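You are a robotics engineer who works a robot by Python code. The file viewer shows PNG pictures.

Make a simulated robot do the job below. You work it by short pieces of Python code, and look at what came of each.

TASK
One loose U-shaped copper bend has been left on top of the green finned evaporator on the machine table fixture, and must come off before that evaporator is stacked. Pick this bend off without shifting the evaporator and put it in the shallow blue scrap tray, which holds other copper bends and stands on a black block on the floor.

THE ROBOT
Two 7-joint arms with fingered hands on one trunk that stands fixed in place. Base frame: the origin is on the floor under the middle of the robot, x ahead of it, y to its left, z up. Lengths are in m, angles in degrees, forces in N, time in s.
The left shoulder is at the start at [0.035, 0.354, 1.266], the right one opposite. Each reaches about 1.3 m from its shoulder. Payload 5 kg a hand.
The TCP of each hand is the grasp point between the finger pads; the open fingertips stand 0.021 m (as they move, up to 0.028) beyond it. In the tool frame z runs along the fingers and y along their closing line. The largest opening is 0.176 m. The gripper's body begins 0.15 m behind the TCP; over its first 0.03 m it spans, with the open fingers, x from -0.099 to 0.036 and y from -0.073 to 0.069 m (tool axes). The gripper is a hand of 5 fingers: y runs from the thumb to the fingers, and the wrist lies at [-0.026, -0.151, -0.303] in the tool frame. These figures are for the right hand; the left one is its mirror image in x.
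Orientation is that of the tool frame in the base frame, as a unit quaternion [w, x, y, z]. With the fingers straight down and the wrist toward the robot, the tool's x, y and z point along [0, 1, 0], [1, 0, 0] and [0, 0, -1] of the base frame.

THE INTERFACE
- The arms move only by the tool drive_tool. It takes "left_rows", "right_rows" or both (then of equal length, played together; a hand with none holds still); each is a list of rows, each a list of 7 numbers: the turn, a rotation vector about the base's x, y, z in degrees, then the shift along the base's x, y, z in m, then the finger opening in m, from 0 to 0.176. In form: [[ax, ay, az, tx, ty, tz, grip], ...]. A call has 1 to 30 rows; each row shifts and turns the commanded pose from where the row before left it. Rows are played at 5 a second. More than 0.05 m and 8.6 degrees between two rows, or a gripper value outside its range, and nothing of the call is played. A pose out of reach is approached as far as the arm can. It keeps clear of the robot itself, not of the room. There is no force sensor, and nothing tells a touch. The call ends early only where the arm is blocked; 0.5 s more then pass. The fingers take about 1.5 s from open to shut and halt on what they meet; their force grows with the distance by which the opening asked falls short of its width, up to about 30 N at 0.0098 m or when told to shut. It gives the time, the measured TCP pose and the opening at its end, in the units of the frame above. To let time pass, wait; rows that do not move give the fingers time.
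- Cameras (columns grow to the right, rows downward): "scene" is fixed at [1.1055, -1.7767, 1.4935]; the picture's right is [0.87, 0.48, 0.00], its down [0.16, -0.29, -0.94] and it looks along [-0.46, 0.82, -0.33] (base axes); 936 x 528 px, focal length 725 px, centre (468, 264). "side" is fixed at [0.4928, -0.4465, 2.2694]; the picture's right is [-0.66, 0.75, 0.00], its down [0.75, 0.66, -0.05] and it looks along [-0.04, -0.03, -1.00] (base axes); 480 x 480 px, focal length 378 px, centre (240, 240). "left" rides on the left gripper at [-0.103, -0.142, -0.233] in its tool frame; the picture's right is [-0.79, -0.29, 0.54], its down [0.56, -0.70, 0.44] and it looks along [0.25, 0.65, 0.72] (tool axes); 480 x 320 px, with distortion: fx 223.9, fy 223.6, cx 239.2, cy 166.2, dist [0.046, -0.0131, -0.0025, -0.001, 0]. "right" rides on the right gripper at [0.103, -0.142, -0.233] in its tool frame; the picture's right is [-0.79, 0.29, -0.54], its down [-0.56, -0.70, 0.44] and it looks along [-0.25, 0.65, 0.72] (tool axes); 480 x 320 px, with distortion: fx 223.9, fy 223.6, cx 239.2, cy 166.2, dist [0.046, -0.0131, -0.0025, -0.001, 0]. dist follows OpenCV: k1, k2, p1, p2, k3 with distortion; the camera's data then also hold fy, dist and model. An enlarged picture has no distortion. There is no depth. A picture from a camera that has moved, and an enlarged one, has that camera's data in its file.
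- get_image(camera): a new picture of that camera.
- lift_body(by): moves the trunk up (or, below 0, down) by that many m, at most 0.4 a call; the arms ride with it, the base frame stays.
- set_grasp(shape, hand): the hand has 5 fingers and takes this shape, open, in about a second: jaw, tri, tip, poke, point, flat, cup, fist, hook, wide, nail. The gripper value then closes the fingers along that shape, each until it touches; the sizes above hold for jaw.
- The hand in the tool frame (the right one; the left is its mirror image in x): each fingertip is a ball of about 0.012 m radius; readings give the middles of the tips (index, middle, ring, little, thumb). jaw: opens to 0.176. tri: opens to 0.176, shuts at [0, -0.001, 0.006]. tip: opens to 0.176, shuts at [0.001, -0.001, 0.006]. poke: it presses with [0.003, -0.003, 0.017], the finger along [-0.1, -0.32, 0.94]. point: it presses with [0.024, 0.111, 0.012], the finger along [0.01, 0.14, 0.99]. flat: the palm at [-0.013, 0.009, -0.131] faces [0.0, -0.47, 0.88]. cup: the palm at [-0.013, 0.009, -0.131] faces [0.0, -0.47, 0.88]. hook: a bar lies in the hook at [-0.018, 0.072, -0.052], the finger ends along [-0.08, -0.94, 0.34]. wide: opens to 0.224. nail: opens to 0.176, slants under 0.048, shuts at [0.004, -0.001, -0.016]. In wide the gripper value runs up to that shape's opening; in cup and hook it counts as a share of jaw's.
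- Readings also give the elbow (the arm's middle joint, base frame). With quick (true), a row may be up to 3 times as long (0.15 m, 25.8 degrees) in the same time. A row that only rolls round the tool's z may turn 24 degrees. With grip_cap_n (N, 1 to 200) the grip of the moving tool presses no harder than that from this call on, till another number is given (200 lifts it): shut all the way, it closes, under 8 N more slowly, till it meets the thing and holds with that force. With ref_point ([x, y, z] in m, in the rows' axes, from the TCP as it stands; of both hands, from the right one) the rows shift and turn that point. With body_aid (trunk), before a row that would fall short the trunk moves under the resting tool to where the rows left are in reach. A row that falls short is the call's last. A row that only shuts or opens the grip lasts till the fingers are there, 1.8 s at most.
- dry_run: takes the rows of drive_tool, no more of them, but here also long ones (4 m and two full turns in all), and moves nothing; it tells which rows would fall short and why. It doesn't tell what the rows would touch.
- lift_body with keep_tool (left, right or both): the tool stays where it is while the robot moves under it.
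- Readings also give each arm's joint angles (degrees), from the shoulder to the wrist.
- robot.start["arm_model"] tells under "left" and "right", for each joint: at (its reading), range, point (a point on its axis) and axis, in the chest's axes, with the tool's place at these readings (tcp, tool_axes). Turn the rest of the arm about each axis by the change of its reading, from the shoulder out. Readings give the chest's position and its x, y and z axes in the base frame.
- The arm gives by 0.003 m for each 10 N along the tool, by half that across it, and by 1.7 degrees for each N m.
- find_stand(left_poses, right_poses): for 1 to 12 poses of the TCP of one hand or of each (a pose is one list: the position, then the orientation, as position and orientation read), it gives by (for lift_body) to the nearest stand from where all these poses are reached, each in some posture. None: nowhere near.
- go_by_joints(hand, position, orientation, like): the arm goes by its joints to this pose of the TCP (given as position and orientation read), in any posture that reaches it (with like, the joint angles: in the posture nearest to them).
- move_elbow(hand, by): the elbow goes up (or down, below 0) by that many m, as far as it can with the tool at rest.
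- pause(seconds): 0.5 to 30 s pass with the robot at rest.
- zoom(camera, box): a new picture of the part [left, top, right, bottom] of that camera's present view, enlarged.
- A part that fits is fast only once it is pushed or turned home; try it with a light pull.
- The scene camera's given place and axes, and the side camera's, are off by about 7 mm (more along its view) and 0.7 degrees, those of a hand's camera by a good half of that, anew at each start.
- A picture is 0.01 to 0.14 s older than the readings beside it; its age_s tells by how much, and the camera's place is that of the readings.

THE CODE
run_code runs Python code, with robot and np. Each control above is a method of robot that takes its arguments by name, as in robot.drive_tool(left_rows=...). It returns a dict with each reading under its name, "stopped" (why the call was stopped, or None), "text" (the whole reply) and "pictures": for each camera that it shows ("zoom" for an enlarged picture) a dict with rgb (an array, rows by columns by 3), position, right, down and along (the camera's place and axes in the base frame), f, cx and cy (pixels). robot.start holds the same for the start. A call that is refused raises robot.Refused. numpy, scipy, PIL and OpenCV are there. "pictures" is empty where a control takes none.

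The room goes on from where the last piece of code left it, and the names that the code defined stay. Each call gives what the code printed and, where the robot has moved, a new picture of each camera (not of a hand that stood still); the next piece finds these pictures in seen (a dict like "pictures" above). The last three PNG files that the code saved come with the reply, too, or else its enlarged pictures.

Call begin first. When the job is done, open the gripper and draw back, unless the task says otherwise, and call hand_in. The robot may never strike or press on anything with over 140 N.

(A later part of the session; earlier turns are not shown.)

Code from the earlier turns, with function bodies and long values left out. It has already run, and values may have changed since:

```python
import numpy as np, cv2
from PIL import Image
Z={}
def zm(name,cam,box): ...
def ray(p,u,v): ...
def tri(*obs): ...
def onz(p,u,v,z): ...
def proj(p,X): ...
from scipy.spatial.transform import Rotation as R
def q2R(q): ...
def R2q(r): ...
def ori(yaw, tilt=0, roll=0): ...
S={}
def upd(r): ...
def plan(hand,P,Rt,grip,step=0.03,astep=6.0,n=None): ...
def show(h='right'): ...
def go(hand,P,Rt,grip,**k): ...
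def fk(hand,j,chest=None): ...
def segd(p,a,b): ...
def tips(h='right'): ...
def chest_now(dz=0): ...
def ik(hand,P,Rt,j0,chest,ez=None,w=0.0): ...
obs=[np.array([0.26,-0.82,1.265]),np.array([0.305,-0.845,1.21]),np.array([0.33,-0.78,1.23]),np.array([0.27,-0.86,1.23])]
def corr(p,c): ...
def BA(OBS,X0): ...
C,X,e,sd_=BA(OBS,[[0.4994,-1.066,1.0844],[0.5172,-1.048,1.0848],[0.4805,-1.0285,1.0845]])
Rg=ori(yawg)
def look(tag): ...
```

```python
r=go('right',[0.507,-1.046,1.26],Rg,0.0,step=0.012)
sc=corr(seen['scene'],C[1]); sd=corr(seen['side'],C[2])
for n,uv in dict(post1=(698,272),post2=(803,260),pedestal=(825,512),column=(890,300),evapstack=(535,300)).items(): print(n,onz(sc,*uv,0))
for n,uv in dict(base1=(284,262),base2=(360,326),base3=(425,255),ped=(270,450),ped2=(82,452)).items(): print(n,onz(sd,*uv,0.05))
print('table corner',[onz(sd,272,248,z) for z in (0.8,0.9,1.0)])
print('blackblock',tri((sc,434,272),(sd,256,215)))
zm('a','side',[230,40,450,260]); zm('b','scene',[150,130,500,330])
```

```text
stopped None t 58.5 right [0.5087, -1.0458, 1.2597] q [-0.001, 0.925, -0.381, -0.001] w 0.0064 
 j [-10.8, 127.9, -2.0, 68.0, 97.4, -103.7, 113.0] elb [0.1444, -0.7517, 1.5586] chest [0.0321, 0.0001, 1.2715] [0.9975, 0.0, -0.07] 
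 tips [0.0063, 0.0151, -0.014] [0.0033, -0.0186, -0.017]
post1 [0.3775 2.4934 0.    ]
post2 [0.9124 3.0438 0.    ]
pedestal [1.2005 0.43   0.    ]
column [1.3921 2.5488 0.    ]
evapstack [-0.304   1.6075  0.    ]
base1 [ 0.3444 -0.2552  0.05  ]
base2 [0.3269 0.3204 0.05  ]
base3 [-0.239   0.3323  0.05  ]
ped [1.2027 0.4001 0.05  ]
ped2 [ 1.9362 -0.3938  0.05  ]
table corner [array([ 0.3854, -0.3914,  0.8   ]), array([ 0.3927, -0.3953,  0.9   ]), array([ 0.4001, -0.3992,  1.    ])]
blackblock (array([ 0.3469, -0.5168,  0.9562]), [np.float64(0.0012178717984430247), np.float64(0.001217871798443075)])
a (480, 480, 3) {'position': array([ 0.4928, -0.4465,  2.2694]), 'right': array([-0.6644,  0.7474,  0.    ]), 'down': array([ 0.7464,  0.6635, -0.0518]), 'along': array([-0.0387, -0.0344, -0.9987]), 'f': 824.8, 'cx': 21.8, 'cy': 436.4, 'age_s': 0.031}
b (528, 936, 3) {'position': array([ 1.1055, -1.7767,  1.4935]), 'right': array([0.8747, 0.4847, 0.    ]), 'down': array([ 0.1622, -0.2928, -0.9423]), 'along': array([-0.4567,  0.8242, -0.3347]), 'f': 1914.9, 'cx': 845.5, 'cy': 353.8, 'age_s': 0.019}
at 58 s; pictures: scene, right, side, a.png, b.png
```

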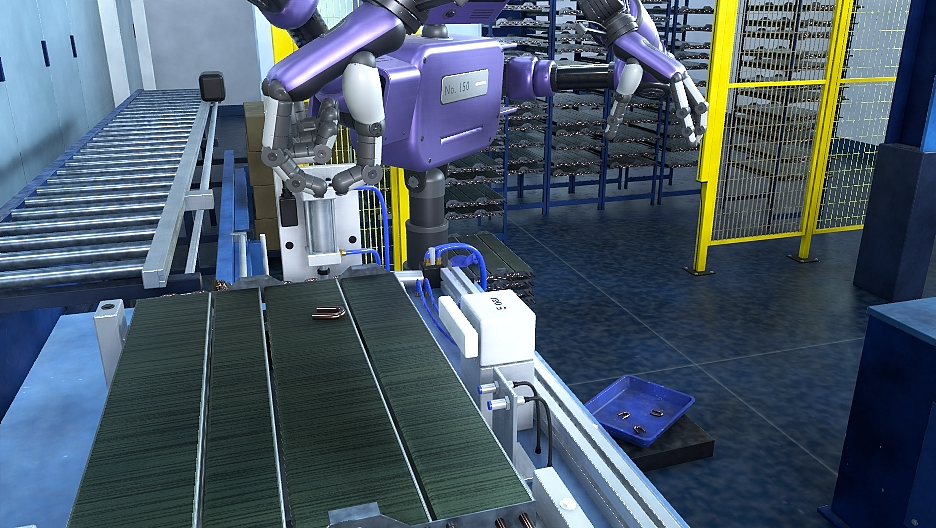

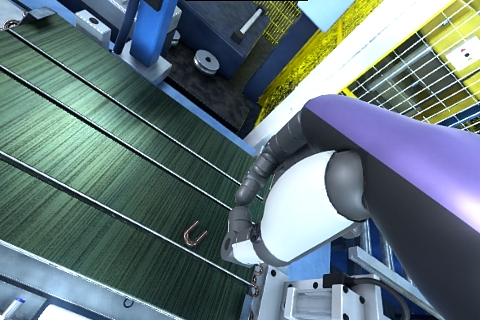

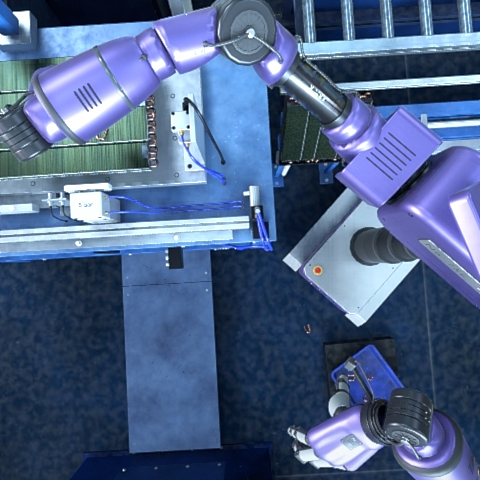

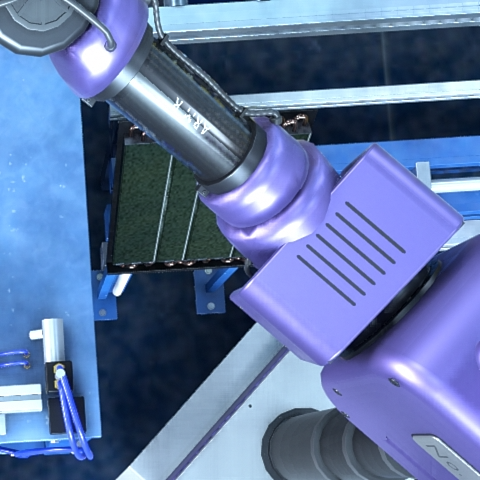

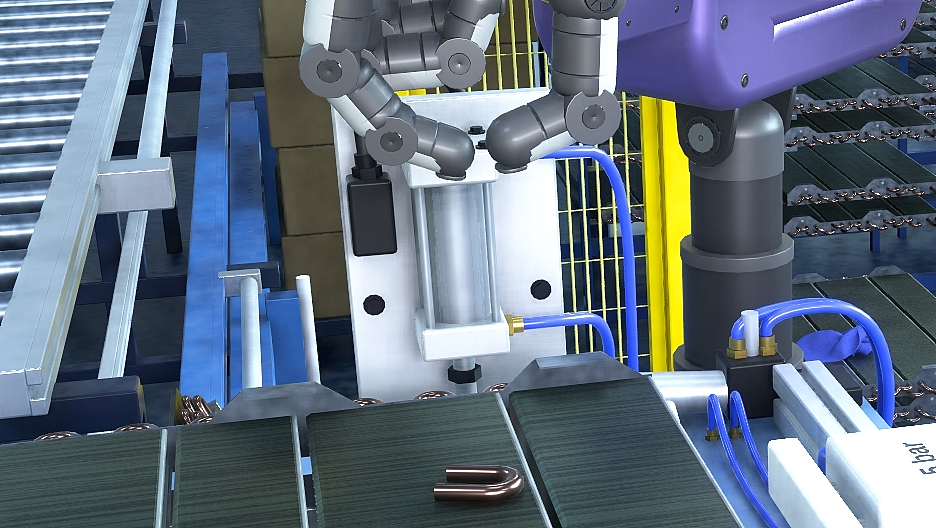

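```python
zm('s10','scene',[285,275,391,335]); zm('h10','right',[150,200,240,260])
r=upd(robot.drive_tool(right_rows=[[0,0,0,0,0,0,0.032]])); show()
zm('n1','scene',[270,150,376,210]); Tn=tips(); p=corr(Z['n1'],C[1]); print(proj(p,Tn[0]),proj(p,Tn[4]))
```

```text
s10 (528, 936, 3) {'position': array([ 1.1055, -1.7767,  1.4935]), 'right': array([0.8747, 0.4847, 0.    ]), 'down': array([ 0.1622, -0.2928, -0.9423]), 'along': array([-0.4567,  0.8242, -0.3347]), 'f': 6382.9, 'cx': 1612.0, 'cy': -96.8, 'age_s': 0.019}
h10 (320, 480, 3) {'position': array([ 0.6829, -1.0173,  1.493 ]), 'right': array([-0.7638,  0.3542,  0.5397]), 'down': array([ 0.1003,  0.891 , -0.4429]), 'along': array([-0.6377, -0.2842, -0.7159]), 'f': 1196.4, 'cx': 474.1, 'cy': -180.0, 'age_s': 0.023}
stopped None t 59.5 right [0.5083, -1.0459, 1.2598] q [0.0, 0.925, -0.381, 0.0] w 0.0287 
 j [-10.8, 127.9, -2.0, 68.1, 97.4, -103.6, 113.1] elb [0.1438, -0.7476, 1.5608] chest [0.0318, 0.0002, 1.2715] [0.9976, 0.0, -0.0697] 
 tips [0.0036, 0.0281, -0.0146] [0.0032, -0.0297, -0.0164]
n1 (528, 936, 3) {'position': array([ 1.1055, -1.7767,  1.4935]), 'right': array([0.8747, 0.4847, 0.    ]), 'down': array([ 0.1622, -0.2928, -0.9423]), 'along': array([-0.4567,  0.8242, -0.3347]), 'f': 6382.9, 'cx': 1744.0, 'cy': 1003.2, 'age_s': 0.036}
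[334.8116 330.114 ] [727.9945 293.0789]
at 59 s; pictures: scene, right, side, s10.png, h10.png, n1.png
```

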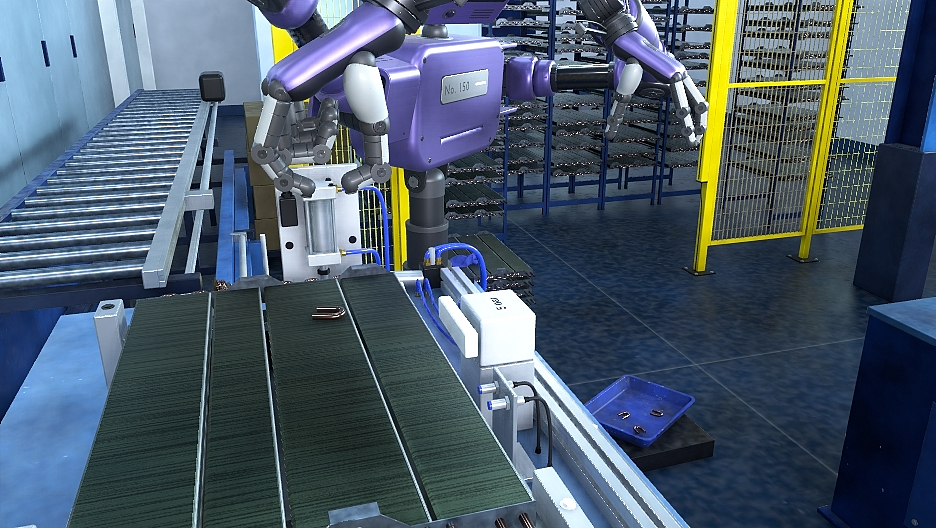

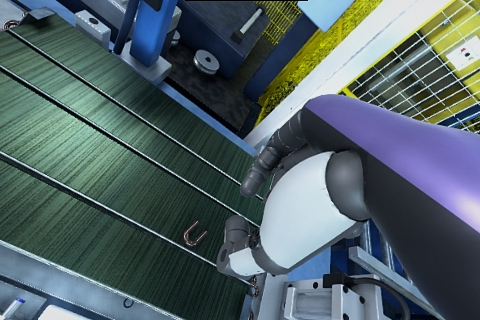

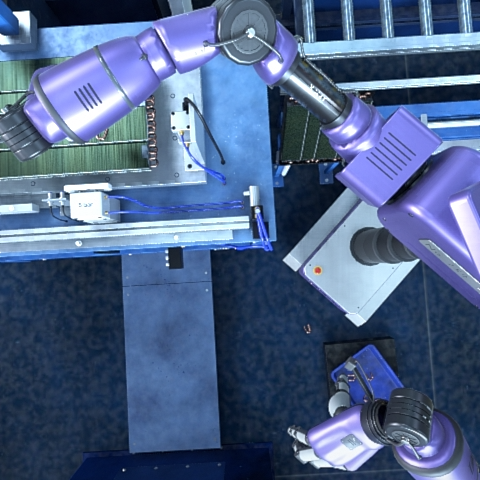

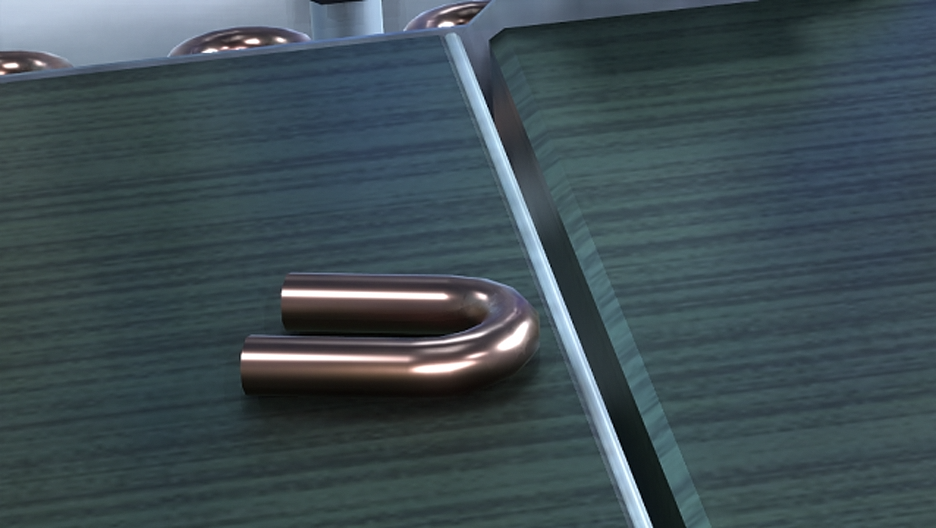

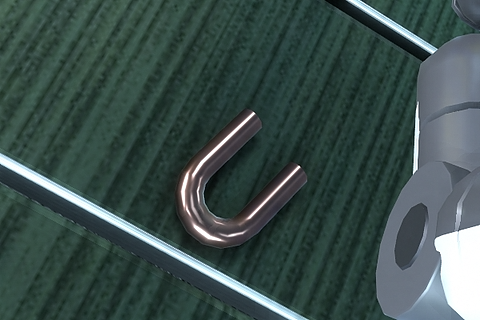

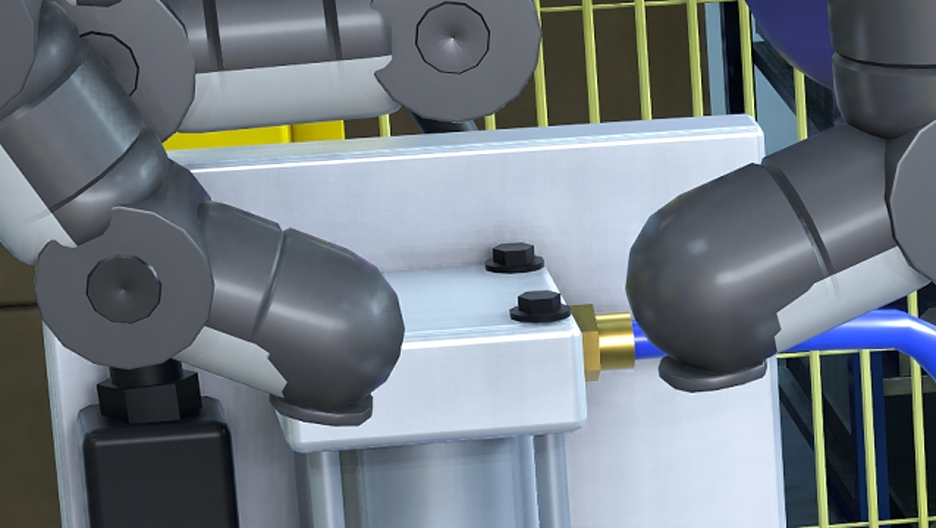

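```python
r=upd(robot.set_grasp(shape='tip',hand='right'))
for w in (0.05,0.032):
    r=upd(robot.drive_tool(right_rows=[[0,0,0,0,0,0,w]])); show(); print(S['right_fingertips'])
zm('n2','scene',[270,155,376,215]); Tn=tips(); p=corr(Z['n2'],C[1]); print(proj(p,Tn[0]),proj(p,Tn[4]))
```

```text
stopped None t 62.5 right [0.5083, -1.0458, 1.2598] q [0.0, 0.925, -0.381, 0.0] w 0.0499 
 j [-10.8, 127.9, -2.0, 68.1, 97.4, -103.6, 113.1] elb [0.1438, -0.7476, 1.5608] chest [0.0319, 0.0003, 1.2715] [0.9976, 0.0, -0.0697] 
 tips [0.0002, 0.0378, 0.0073] [0.0, -0.0386, 0.005]
[[0.0002, 0.0378, 0.0073], [-0.0149, -0.0077, -0.0823], [-0.0442, -0.0131, -0.0973], [-0.0632, -0.0147, -0.1079], [0.0, -0.0386, 0.005]]
stopped None t 63.6 right [0.5083, -1.0458, 1.2598] q [0.0, 0.925, -0.381, 0.0] w 0.0336 
 j [-10.8, 127.9, -2.0, 68.1, 97.4, -103.6, 113.1] elb [0.1438, -0.7476, 1.5608] chest [0.0318, 0.0002, 1.2715] [0.9976, 0.0, -0.0697] 
 tips [0.0007, 0.0227, 0.0061] [0.0002, -0.0289, 0.0044]
[[0.0007, 0.0227, 0.0061], [-0.0159, -0.0077, -0.0862], [-0.0439, -0.0123, -0.1], [-0.0634, -0.0147, -0.1114], [0.0002, -0.0289, 0.0044]]
n2 (528, 936, 3) {'position': array([ 1.1055, -1.7767,  1.4935]), 'right': array([0.8747, 0.4847, 0.    ]), 'down': array([ 0.1622, -0.2928, -0.9423]), 'along': array([-0.4567,  0.8242, -0.3347]), 'f': 6382.9, 'cx': 1744.0, 'cy': 959.2, 'age_s': 0.027}
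[380.192  415.5907] [726.946  380.1538]
at 64 s; pictures: scene, right, side, n2.png
```

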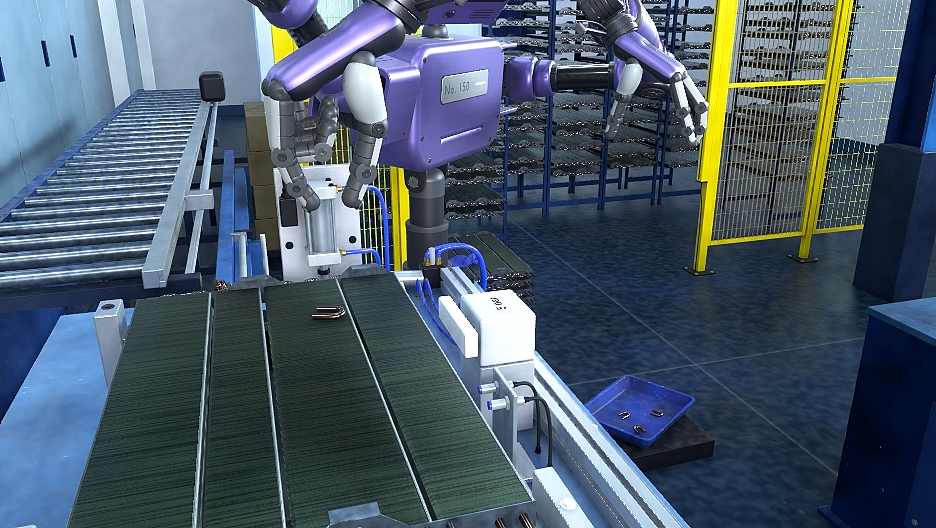

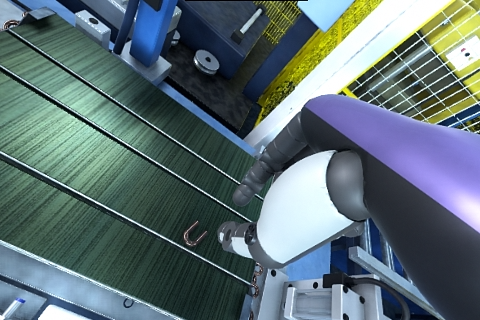

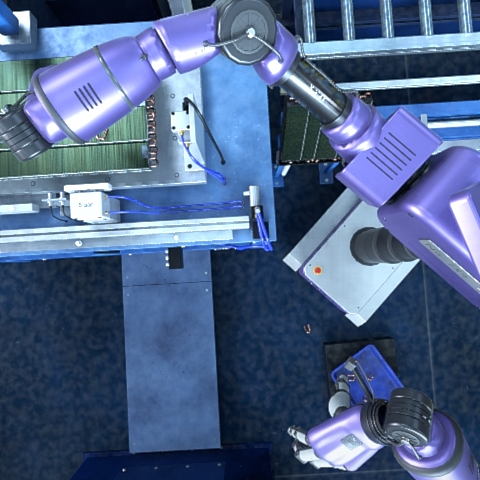

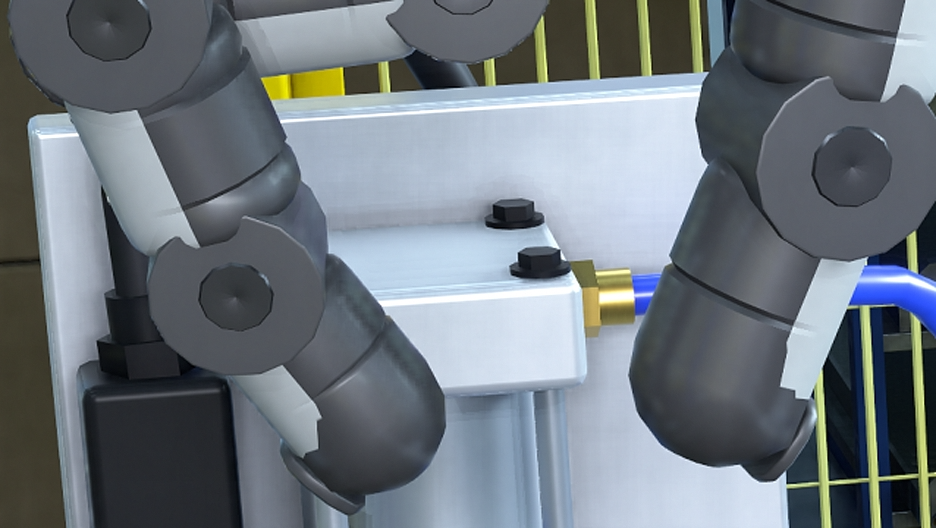

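```python
for sh,n in (('tri','n3'),('jaw','n4')):
    r=upd(robot.set_grasp(shape=sh,hand='right'))
    for w in (0.055,0.032):
        r=upd(robot.drive_tool(right_rows=[[0,0,0,0,0,0,w],[0,0,0,0,0,0,w]])); print(sh,w,S['right_width'],S['right_fingertips'])
    zm(n,'scene',[260,160,384,230]); Tn=tips(); p=corr(Z[n],C[1]); print([proj(p,t) for t in Tn])
```

```text
tri 0.055 0.0555 [[0.0151, 0.0393, 0.0073], [-0.0165, 0.0392, 0.006], [-0.0439, -0.0123, -0.0967], [-0.0641, -0.013, -0.1079], [0.0, -0.0404, 0.0043]]
tri 0.032 0.0297 [[0.0153, 0.0276, 0.0072], [-0.0153, 0.0275, 0.0068], [-0.0431, -0.0125, -0.0992], [-0.0637, -0.0155, -0.1089], [-0.0005, -0.0288, 0.0053]]
n3 (528, 936, 3) {'position': array([ 1.1055, -1.7767,  1.4935]), 'right': array([0.8747, 0.4847, 0.    ]), 'down': array([ 0.1622, -0.2928, -0.9423]), 'along': array([-0.4567,  0.8242, -0.3347]), 'f': 5471.1, 'cx': 1569.3, 'cy': 784.5, 'age_s': 0.041}
[array([379.7736, 347.5872]), array([364.1043, 302.1647]), array([ 539.6747, -337.4875]), array([ 539.742 , -408.5015]), array([696.6381, 292.2386])]
jaw 0.055 0.0553 [[0.011, 0.0393, 0.0067], [-0.019, 0.0399, 0.0072], [-0.0487, 0.0411, 0.0002], [-0.0751, 0.0435, -0.0214], [0.0002, -0.0403, 0.0049]]
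jaw 0.032 0.0329 [[0.0113, 0.0277, 0.0069], [-0.0194, 0.0289, 0.0069], [-0.049, 0.0297, 0.0004], [-0.0748, 0.0339, -0.0207], [0.0004, -0.0301, 0.0052]]
n4 (528, 936, 3) {'position': array([ 1.1055, -1.7767,  1.4935]), 'right': array([0.8747, 0.4847, 0.    ]), 'down': array([ 0.1622, -0.2928, -0.9423]), 'along': array([-0.4567,  0.8242, -0.3347]), 'f': 5471.1, 'cx': 1569.3, 'cy': 784.5, 'age_s': 0.039}
[array([377.4104, 346.8171]), array([354.6516, 304.4095]), array([333.2567, 230.6126]), array([289.7175,  88.0815]), array([704.7579, 298.2682])]
at 74 s; pictures: scene, side, n3.png, n4.png
```

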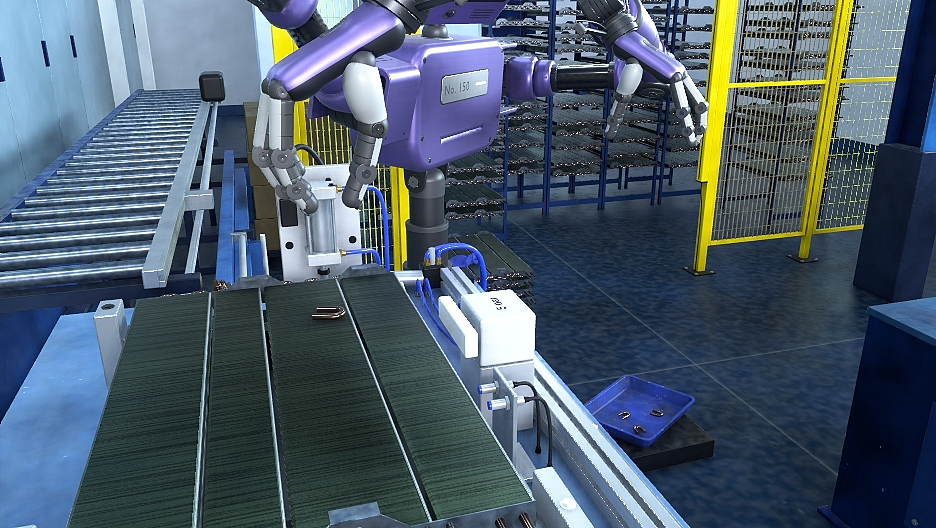

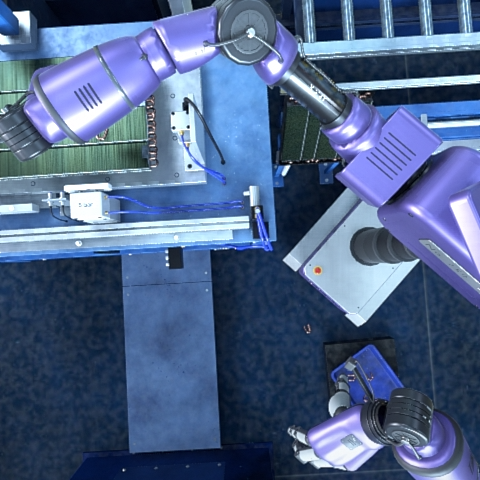

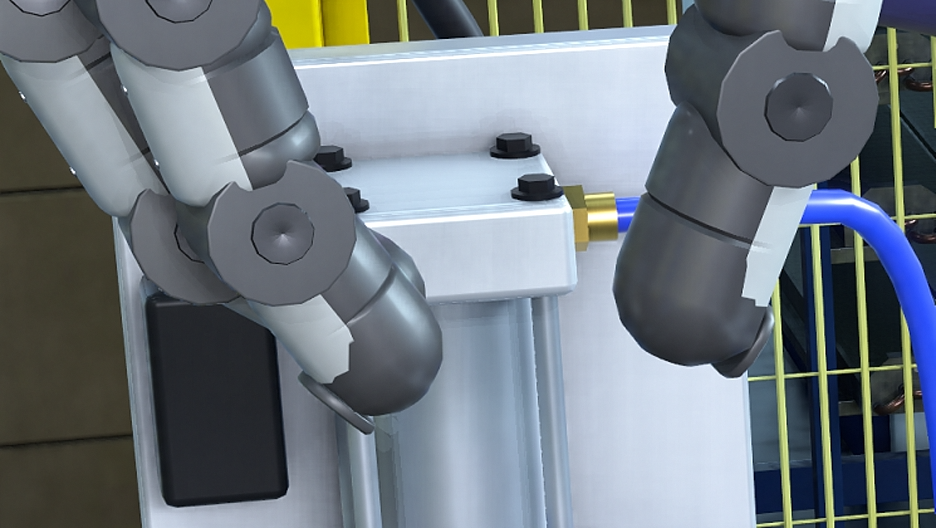

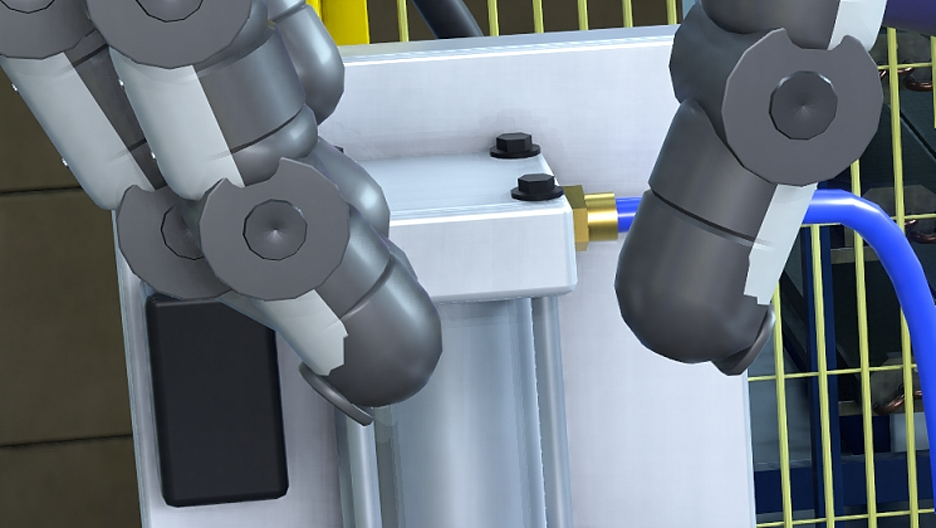

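```python
ps=corr(Z['s10'],C[1]); ph=corr(Z['h10'],C[0])
for a,b in (((242,365),(254,119)),((283,302),(301,175)),((510,332),(203,222))):
    print(tri((ps,*a),(ph,*b)),onz(ps,*a,1.0925),onz(ph,*b,1.0925))
r=upd(robot.set_grasp(shape='tip',hand='right'))
r=upd(robot.drive_tool(right_rows=[[0,0,0,0,0,0,0.032]]))
r=go('right',[0.545,-1.133,1.14],Rg,0.032)
r=go('right',[0.545,-1.133,1.112],Rg,0.032,step=0.008)
def sz(name,P,w=106):
    u,v=proj(corr(robot.start['pictures']['scene'],C[1]),P); h=w*528/936
    return zm(name,'scene',[float(u-w/2),float(v-h/2),float(u+w/2),float(v+h/2)])
sz('t1',[0.545,-1.133,1.10]); print(tips()[[0,4]])
```

```text
(array([ 0.4845, -1.0706,  1.0926]), [np.float64(9.28590079090413e-05), np.float64(9.28590079090749e-05)]) [ 0.4845 -1.0705  1.0925] [ 0.4843 -1.0706  1.0925]
(array([ 0.473 , -1.0466,  1.0919]), [np.float64(6.971922856884473e-05), np.float64(6.971922856883888e-05)]) [ 0.4738 -1.0476  1.0925] [ 0.4734 -1.0465  1.0925]
(array([ 0.5146, -1.042 ,  1.0938]), [np.float64(0.000264190164663164), np.float64(0.0002641901646633694)]) [ 0.513  -1.0397  1.0925] [ 0.5138 -1.0422  1.0925]
stopped None t 80.0 right [0.546, -1.1351, 1.1376] q [0.0, 0.924, -0.383, -0.002] w 0.0344 
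 j [-31.2, 123.9, 4.4, 52.3, 97.9, -93.7, 107.7] elb [0.2234, -0.7667, 1.4821] chest [0.0322, 0.0001, 1.2715] [0.9975, 0.0, -0.07] 
 tips [0.0016, 0.028, 0.0066] [-0.0001, -0.0302, 0.005]
stopped None t 81.9 right [0.5441, -1.1336, 1.116] q [0.0, 0.924, -0.383, -0.001] w 0.0344 
 j [-31.0, 123.1, 3.2, 54.7, 98.1, -92.1, 109.8] elb [0.2196, -0.77, 1.4786] chest [0.0319, 0.0001, 1.2725] [0.9976, 0.0, -0.0694] 
 tips [0.0016, 0.028, 0.0066] [-0.0001, -0.0302, 0.005]
t1 (528, 936, 3) {'position': array([ 1.1055, -1.7767,  1.4935]), 'right': array([0.8747, 0.4847, 0.    ]), 'down': array([ 0.1622, -0.2928, -0.9423]), 'along': array([-0.4567,  0.8242, -0.3347]), 'f': 6404.3, 'cx': 1801.2, 'cy': -386.7, 'age_s': 0.033}
[[ 0.5254 -1.1545  1.1094]
 [ 0.5654 -1.1122  1.111 ]]
at 82 s; pictures: scene, right, side, t1.png
```

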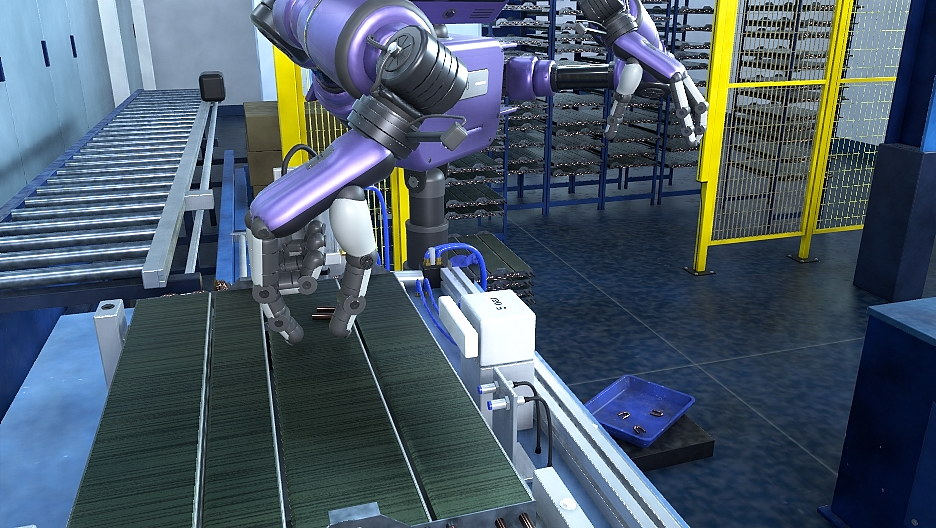

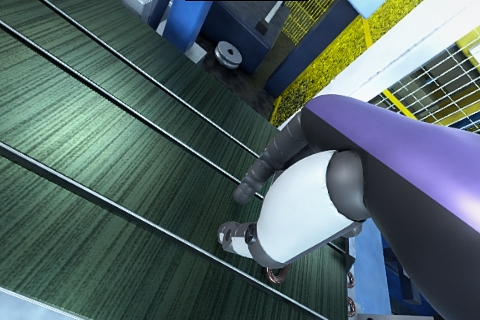

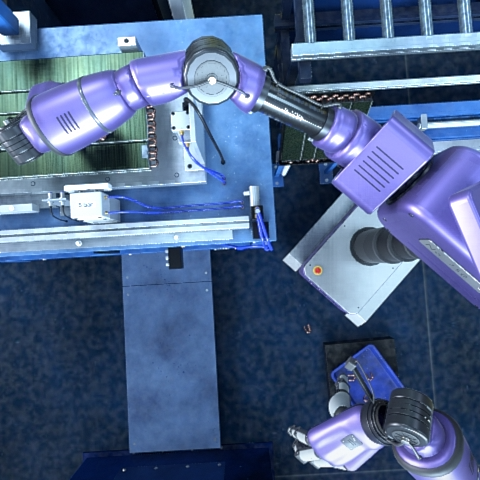

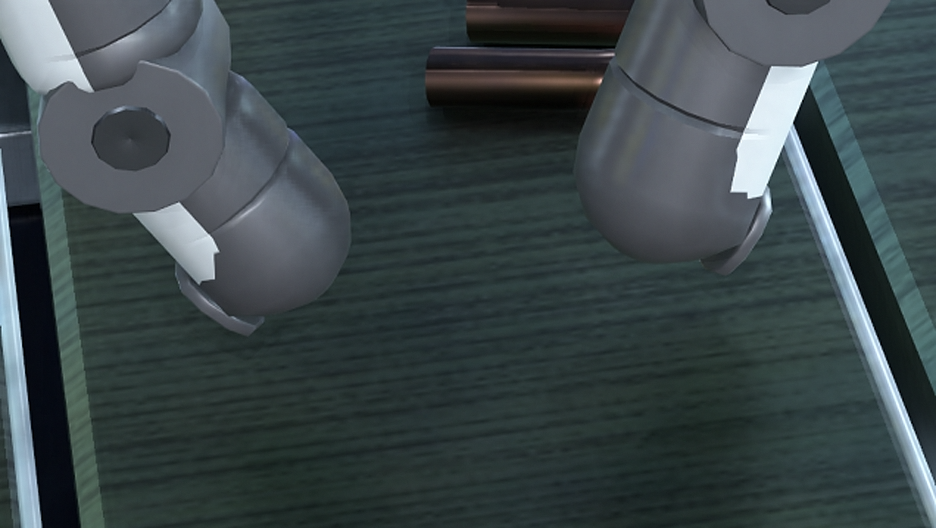

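```python
def nudge(d,grip,rot=(0,0,0),n=1,h='right',**k):
    rows=[[*[float(x)/n for x in rot],*[float(x)/n for x in d],float(grip)]]*n+[[0,0,0,0,0,0,float(grip)]]*2
    return upd(robot.drive_tool(**{h+'_rows':rows},**k))
ims=[]
for dz in (-0.006,-0.0015,-0.0015,-0.0015):
    nudge([0,0,dz],0.032,n=2); T=tips(); print(dz,S['right_position'],S['right_orientation'],T[0],T[4],S['right_fingertips'][0],S['right_fingertips'][4])
    p=robot.zoom(camera='scene',box=[264,308,370,367.8])['pictures']['zoom']; ims.append(p['rgb'][150:420])
Image.fromarray(np.vstack(ims)).save('seq.png')
nudge([0,0,0.012],0.032,n=2)
```

```text
-0.006 [0.5437, -1.1329, 1.108] [0.0, 0.924, -0.383, -0.001] [ 0.525  -1.1538  1.1014] [ 0.565  -1.1115  1.103 ] [0.0016, 0.028, 0.0066] [-0.0001, -0.0302, 0.005]
-0.0015 [0.5434, -1.1328, 1.1091] [0.0, 0.924, -0.383, -0.001] [ 0.5247 -1.1537  1.1025] [ 0.5647 -1.1114  1.1041] [0.0016, 0.028, 0.0066] [-0.0001, -0.0302, 0.005]
-0.0015 [0.5441, -1.1326, 1.109] [0.0, 0.924, -0.383, -0.001] [ 0.5244 -1.1515  1.1016] [ 0.5654 -1.1112  1.104 ] [-0.0005, 0.0273, 0.0074] [-0.0001, -0.0302, 0.005]
-0.0015 [0.544, -1.1326, 1.109] [0.0, 0.924, -0.382, -0.001] [ 0.5244 -1.1516  1.1016] [ 0.5652 -1.1111  1.104 ] [-0.0005, 0.0273, 0.0074] [-0.0001, -0.0302, 0.005]
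at 87 s; pictures: scene, side, seq.png
```

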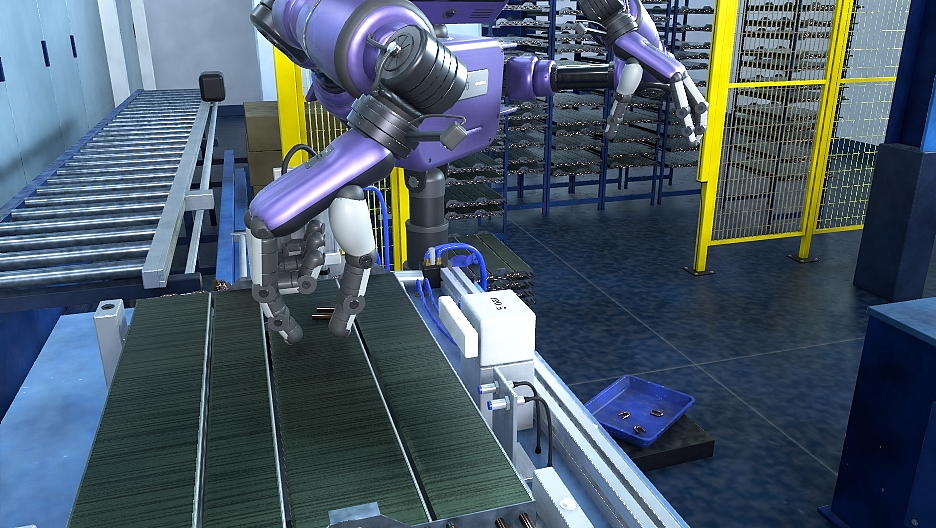

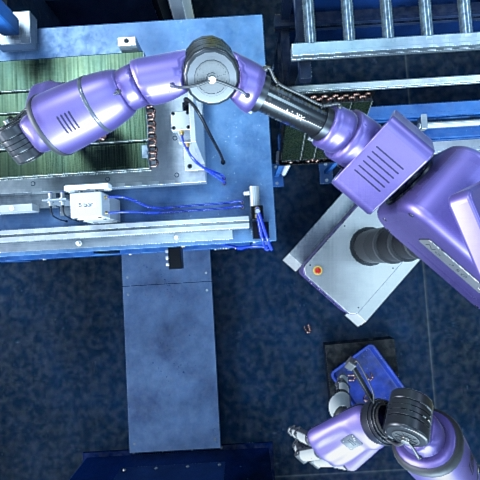

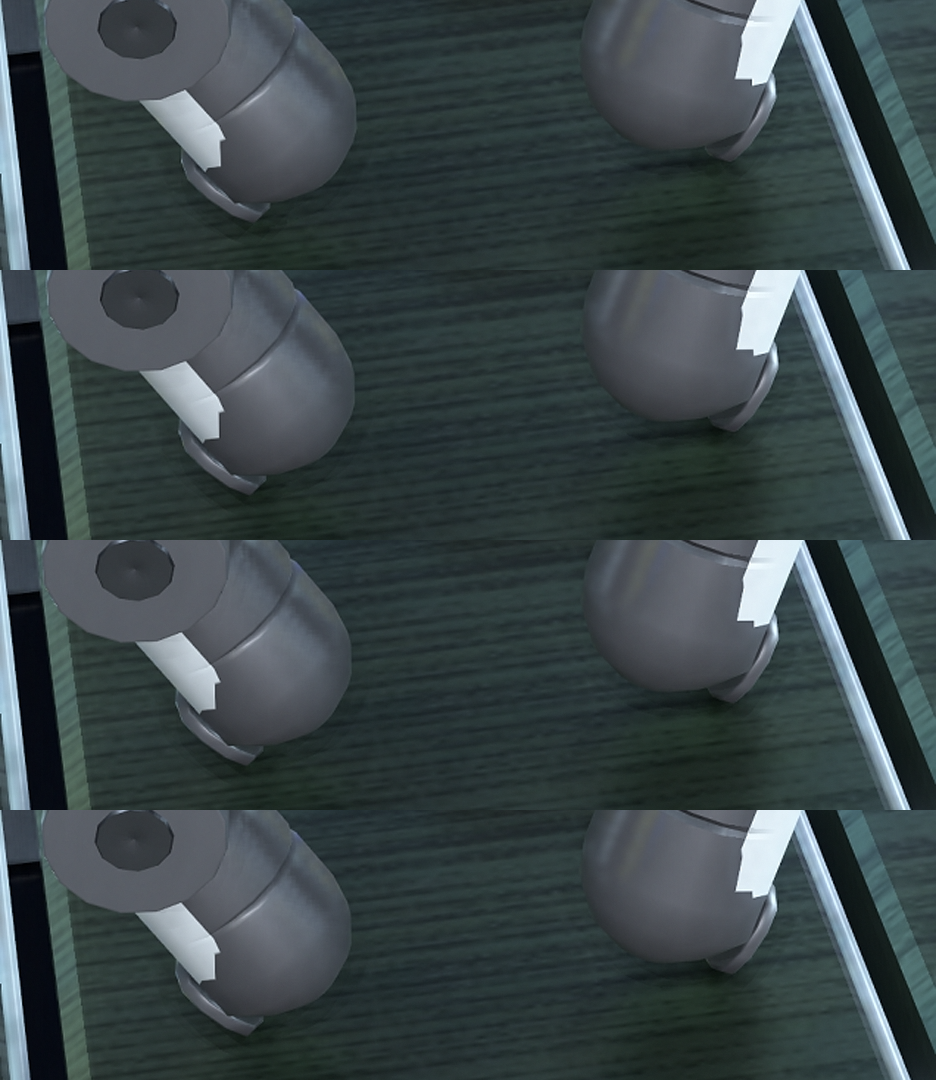

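```python
r=go('right',[0.53,-1.08,1.25],Rg,0.05)
E1=np.array([0.4845,-1.0706,1.0925]);E2=np.array([0.4735,-1.0468,1.0925])
ua=np.radians(25.3); u=np.array([np.cos(ua),np.sin(ua),0]); G=(E1+E2)/2+0.019*u
Rv=ori(25.3-90); yt=Rv.apply([0,1,0]); print(G,Rv.apply([1,0,0]),yt)
def pitched(phi):
    Rr=Rv*R.from_euler('y',-phi,degrees=True); return Rr
Rp=pitched(50); print(Rp.as_matrix().T)
print('cam',G+Rp.apply([0.103,-0.142,-0.233]),'wrist',G+Rp.apply([-0.026,-0.151,-0.303]))
sc=corr(robot.start['pictures']['scene'],C[1]); sd=corr(robot.start['pictures']['side'],C[2])
print('5bar text',tri((sc,498,304),(sd,86,205)),'pad',tri((sc,471,330),(sd,65,188)))
j=np.array(S['right_joint angles'])
for z in (1.22,1.10):
    for ez in (1.45,1.55,1.6):
        jj,e=ik('right',np.array([G[0],G[1],z]),Rp,j,chest_now(),ez)
        pts,tcp,T,_=fk('right',jj,chest_now()); cam=tcp+T@np.array([0.103,-0.142,-0.233])
        print(z,ez,jj.round(),round(e,4),pts[3],'clear',min(min(segd(o,pts[1],pts[3]),segd(o,pts[3],pts[5])) for o in obs).round(3),'cam-forearm',segd(cam,pts[3],pts[5]).round(3))
print(robot.dry_run(right_rows=plan('right',[G[0],G[1],1.24],Rp,0.05))['text'])
```

```text
stopped None t 89.3 right [0.5315, -1.0796, 1.2513] q [-0.001, 0.925, -0.38, 0.001] w 0.0491 
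 j [-18.7, 127.9, 1.3, 58.9, 97.8, -101.4, 108.3] elb [0.1813, -0.7471, 1.5442] chest [0.0324, -0.0015, 1.2716] [0.9976, 0.0, -0.0698] 
 tips [0.001, 0.0375, 0.0072] [-0.001, -0.0382, 0.0045]
[ 0.4962 -1.0506  1.0925] [0.9041 0.4274 0.    ] [ 0.4274 -0.9041  0.    ]
[[ 0.5811  0.2747 -0.766 ]
 [ 0.4274 -0.9041  0.    ]
 [-0.6926 -0.3274 -0.6428]]
cam [ 0.6567 -0.8176  1.1634] wrist [ 0.6264 -0.822   1.3072]
5bar text (array([ 0.6972, -0.9261,  1.1015]), [np.float64(0.0007150216545240962), np.float64(0.0007150216545240511)]) pad (array([ 0.7022, -1.0141,  1.0979]), [np.float64(2.108770825675223e-05), np.float64(2.108770825649906e-05)])
1.22 1.45 [ -18.  113.   18.   85.   56. -107.   42.] 0.0 [ 0.1643 -0.8093  1.45  ] clear 0.182 cam-forearm 0.147
1.22 1.55 [-14. 128.  -3.  85.  74. -93.  49.] 0.0 [ 0.1845 -0.7493  1.55  ] clear 0.261 cam-forearm 0.147
1.22 1.6 [-16. 138. -13.  85.  84. -82.  51.] 0.0 [ 0.2132 -0.6965  1.6   ] clear 0.3 cam-forearm 0.147
1.1 1.45 [-23. 116.   8.  88.  61. -98.  55.] 0.0 [ 0.1845 -0.8038  1.45  ] clear 0.155 cam-forearm 0.147
1.1 1.55 [-24. 133. -11.  88.  79. -80.  61.] 0.0 [ 0.2401 -0.7262  1.55  ] clear 0.226 cam-forearm 0.147
1.1 1.6 [-29. 147. -24.  88.  94. -64.  62.] 0.0 [ 0.307  -0.6398  1.5948] clear 0.26 cam-forearm 0.147
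every row is in reach
right fingertips at the last pose, as now bent (base frame): [[0.506, -1.087, 1.233], [0.54, -1.024, 1.302], [0.532, -1.021, 1.333], [0.526, -1.022, 1.356], [0.475, -1.018, 1.235]]
at 89 s; pictures: scene, right, side
```

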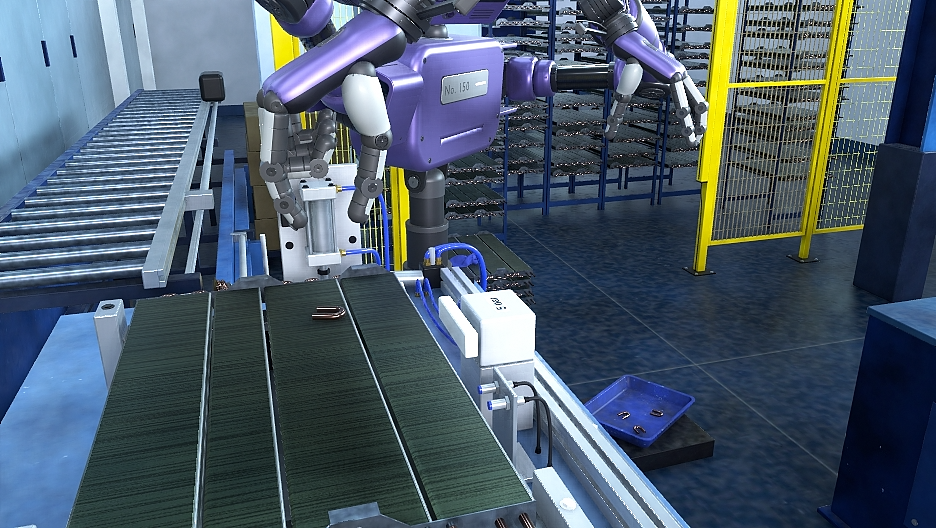

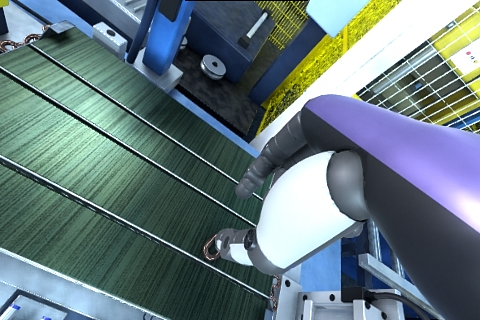

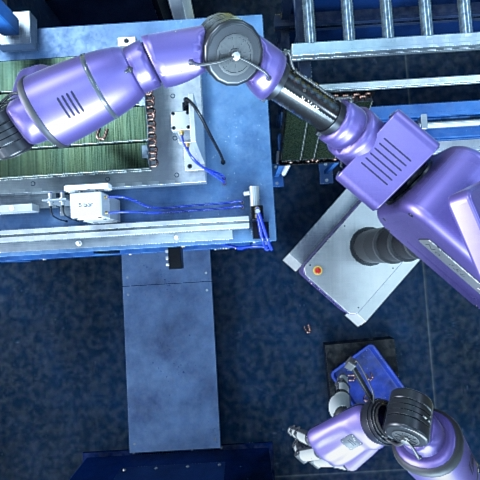

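```python
rows=plan('right',[G[0],G[1],1.24],Rp,0.05,astep=5)
k=len(rows)//3+1
for i in range(0,len(rows),k):
    upd(robot.drive_tool(right_rows=rows[i:i+k])); show()
    if S['right_elbow'][2]<1.38: print('elbow low'); break
```

```text
stopped None t 91.8 right [0.5187, -1.071, 1.2456] q [0.035, 0.97, -0.183, -0.158] w 0.0492 
 j [-20.6, 130.9, -1.2, 63.7, 92.3, -98.6, 84.3] elb [0.1982, -0.7298, 1.5543] chest [0.0324, 0.0003, 1.2705] [0.9975, 0.0, -0.0705] 
 tips [0.001, 0.0375, 0.0072] [-0.001, -0.0382, 0.0045]
stopped None t 93.6 right [0.5048, -1.0599, 1.2417] q [0.07, 0.95, 0.026, -0.304] w 0.0492 
 j [-17.9, 132.1, -4.0, 74.1, 84.5, -93.8, 64.2] elb [0.189, -0.7251, 1.5695] chest [0.0323, 0.0003, 1.2705] [0.9975, 0.0, -0.0704] 
 tips [0.001, 0.0375, 0.0072] [-0.001, -0.0382, 0.0045]
stopped None t 95.0 right [0.4938, -1.0511, 1.2391] q [0.093, 0.883, 0.202, -0.413] w 0.0492 
 j [-13.9, 133.0, -7.5, 84.4, 78.8, -88.5, 48.2] elb [0.1657, -0.7246, 1.5821] chest [0.0319, 0.0004, 1.2723] [0.9976, 0.0, -0.0698] 
 tips [0.001, 0.0375, 0.0072] [-0.001, -0.0382, 0.0045]
at 95 s; pictures: scene, right, side
```

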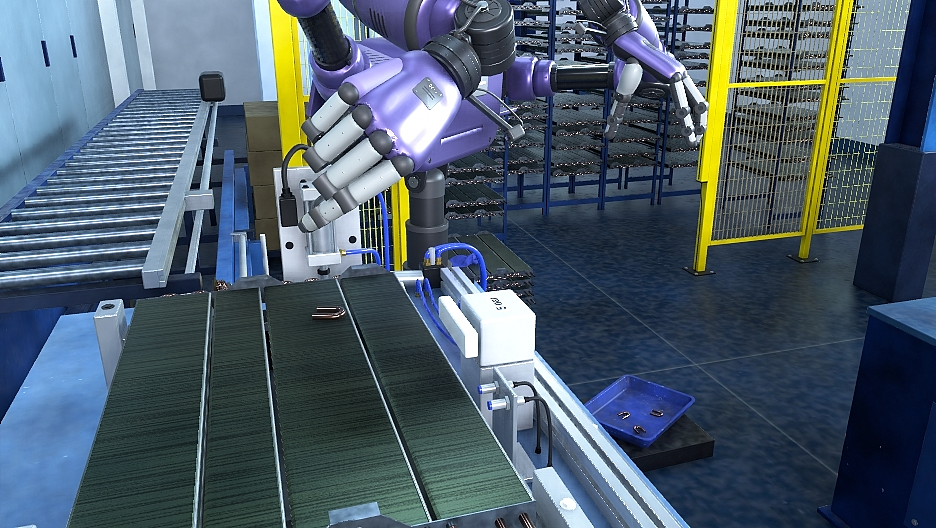

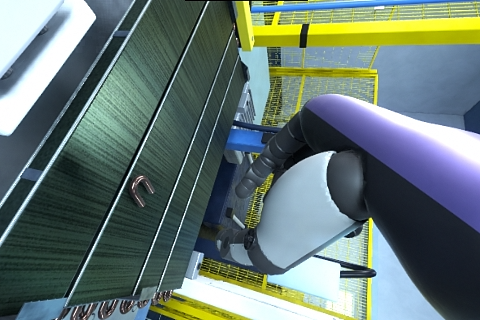

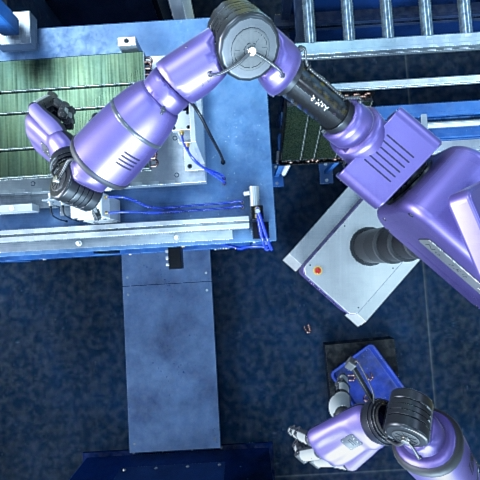

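```python
M=np.array([G[0],G[1],1.1003]); Pg=M-Rp.apply([0.0005,-0.0008,0.0059]); print(Pg)
r=go('right',Pg+[0,0,0.06],Rp,0.043,step=0.02)
r=go('right',Pg+[0,0,0.017],Rp,0.043,step=0.01)
XB=[E1,E2,np.array([0.514,-1.0415,1.0925])]
def look2(tag,side=True):
    zm('s'+tag,'scene',[275,275,381,335]); zm('h'+tag,'right',[180,165,290,255]); T=tips()
    if side: zm('d'+tag,'side',[60,97,140,177])
    print('tips',T[0],T[4],'mid along/across',((T[0]+T[4])/2-G)@u,((T[0]+T[4])/2-G)@yt,'each along',(T[0]-G)@u,(T[4]-G)@u); return T
look2('11')
```

```text
[ 0.5003 -1.0495  1.1045]
stopped None t 96.9 right [0.5029, -1.0517, 1.1614] q [0.092, 0.885, 0.198, -0.411] w 0.0438 
 j [-19.3, 131.0, -6.9, 85.8, 77.6, -86.2, 54.7] elb [0.1925, -0.7359, 1.554] chest [0.0325, -0.0002, 1.2699] [0.9975, 0.0, -0.0708] 
 tips [-0.0002, 0.0337, 0.0072] [0.0002, -0.0355, 0.0058]
stopped None t 98.4 right [0.4993, -1.0484, 1.1224] q [0.092, 0.885, 0.196, -0.412] w 0.0438 
 j [-21.4, 129.7, -6.9, 87.3, 76.2, -85.5, 57.9] elb [0.199, -0.7418, 1.5403] chest [0.0326, -0.0001, 1.2699] [0.9975, 0.0, -0.0709] 
 tips [-0.0002, 0.0337, 0.0072] [0.0002, -0.0355, 0.0058]
s11 (528, 936, 3) {'position': array([ 1.1055, -1.7767,  1.4935]), 'right': array([0.8747, 0.4847, 0.    ]), 'down': array([ 0.1622, -0.2928, -0.9423]), 'along': array([-0.4567,  0.8242, -0.3347]), 'f': 6382.9, 'cx': 1700.0, 'cy': -96.8, 'age_s': 0.02}
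h11 (320, 480, 3) {'position': array([ 0.6609, -0.8169,  1.1936]), 'right': array([ 0.035 , -0.3022,  0.9526]), 'down': array([-0.9293,  0.3409,  0.1423]), 'along': array([-0.3677, -0.8902, -0.2689]), 'f': 797.6, 'cx': 254.6, 'cy': 4.2, 'age_s': 0.024}
d11 (480, 480, 3) {'position': array([ 0.4928, -0.4465,  2.2694]), 'right': array([-0.6644,  0.7474,  0.    ]), 'down': array([ 0.7464,  0.6635, -0.0518]), 'along': array([-0.0387, -0.0344, -0.9987]), 'f': 2268.1, 'cx': 1080.0, 'cy': 858.0, 'age_s': 0.031}
tips [ 0.5084 -1.0813  1.118 ] [ 0.4804 -1.0181  1.1185] mid along/across -0.0012159952401404072 -0.0015561793425446857 each along -0.002055011962388685 -0.0003769785178921796
at 98 s; pictures: scene, right, side, s11.png, h11.png, d11.png
```

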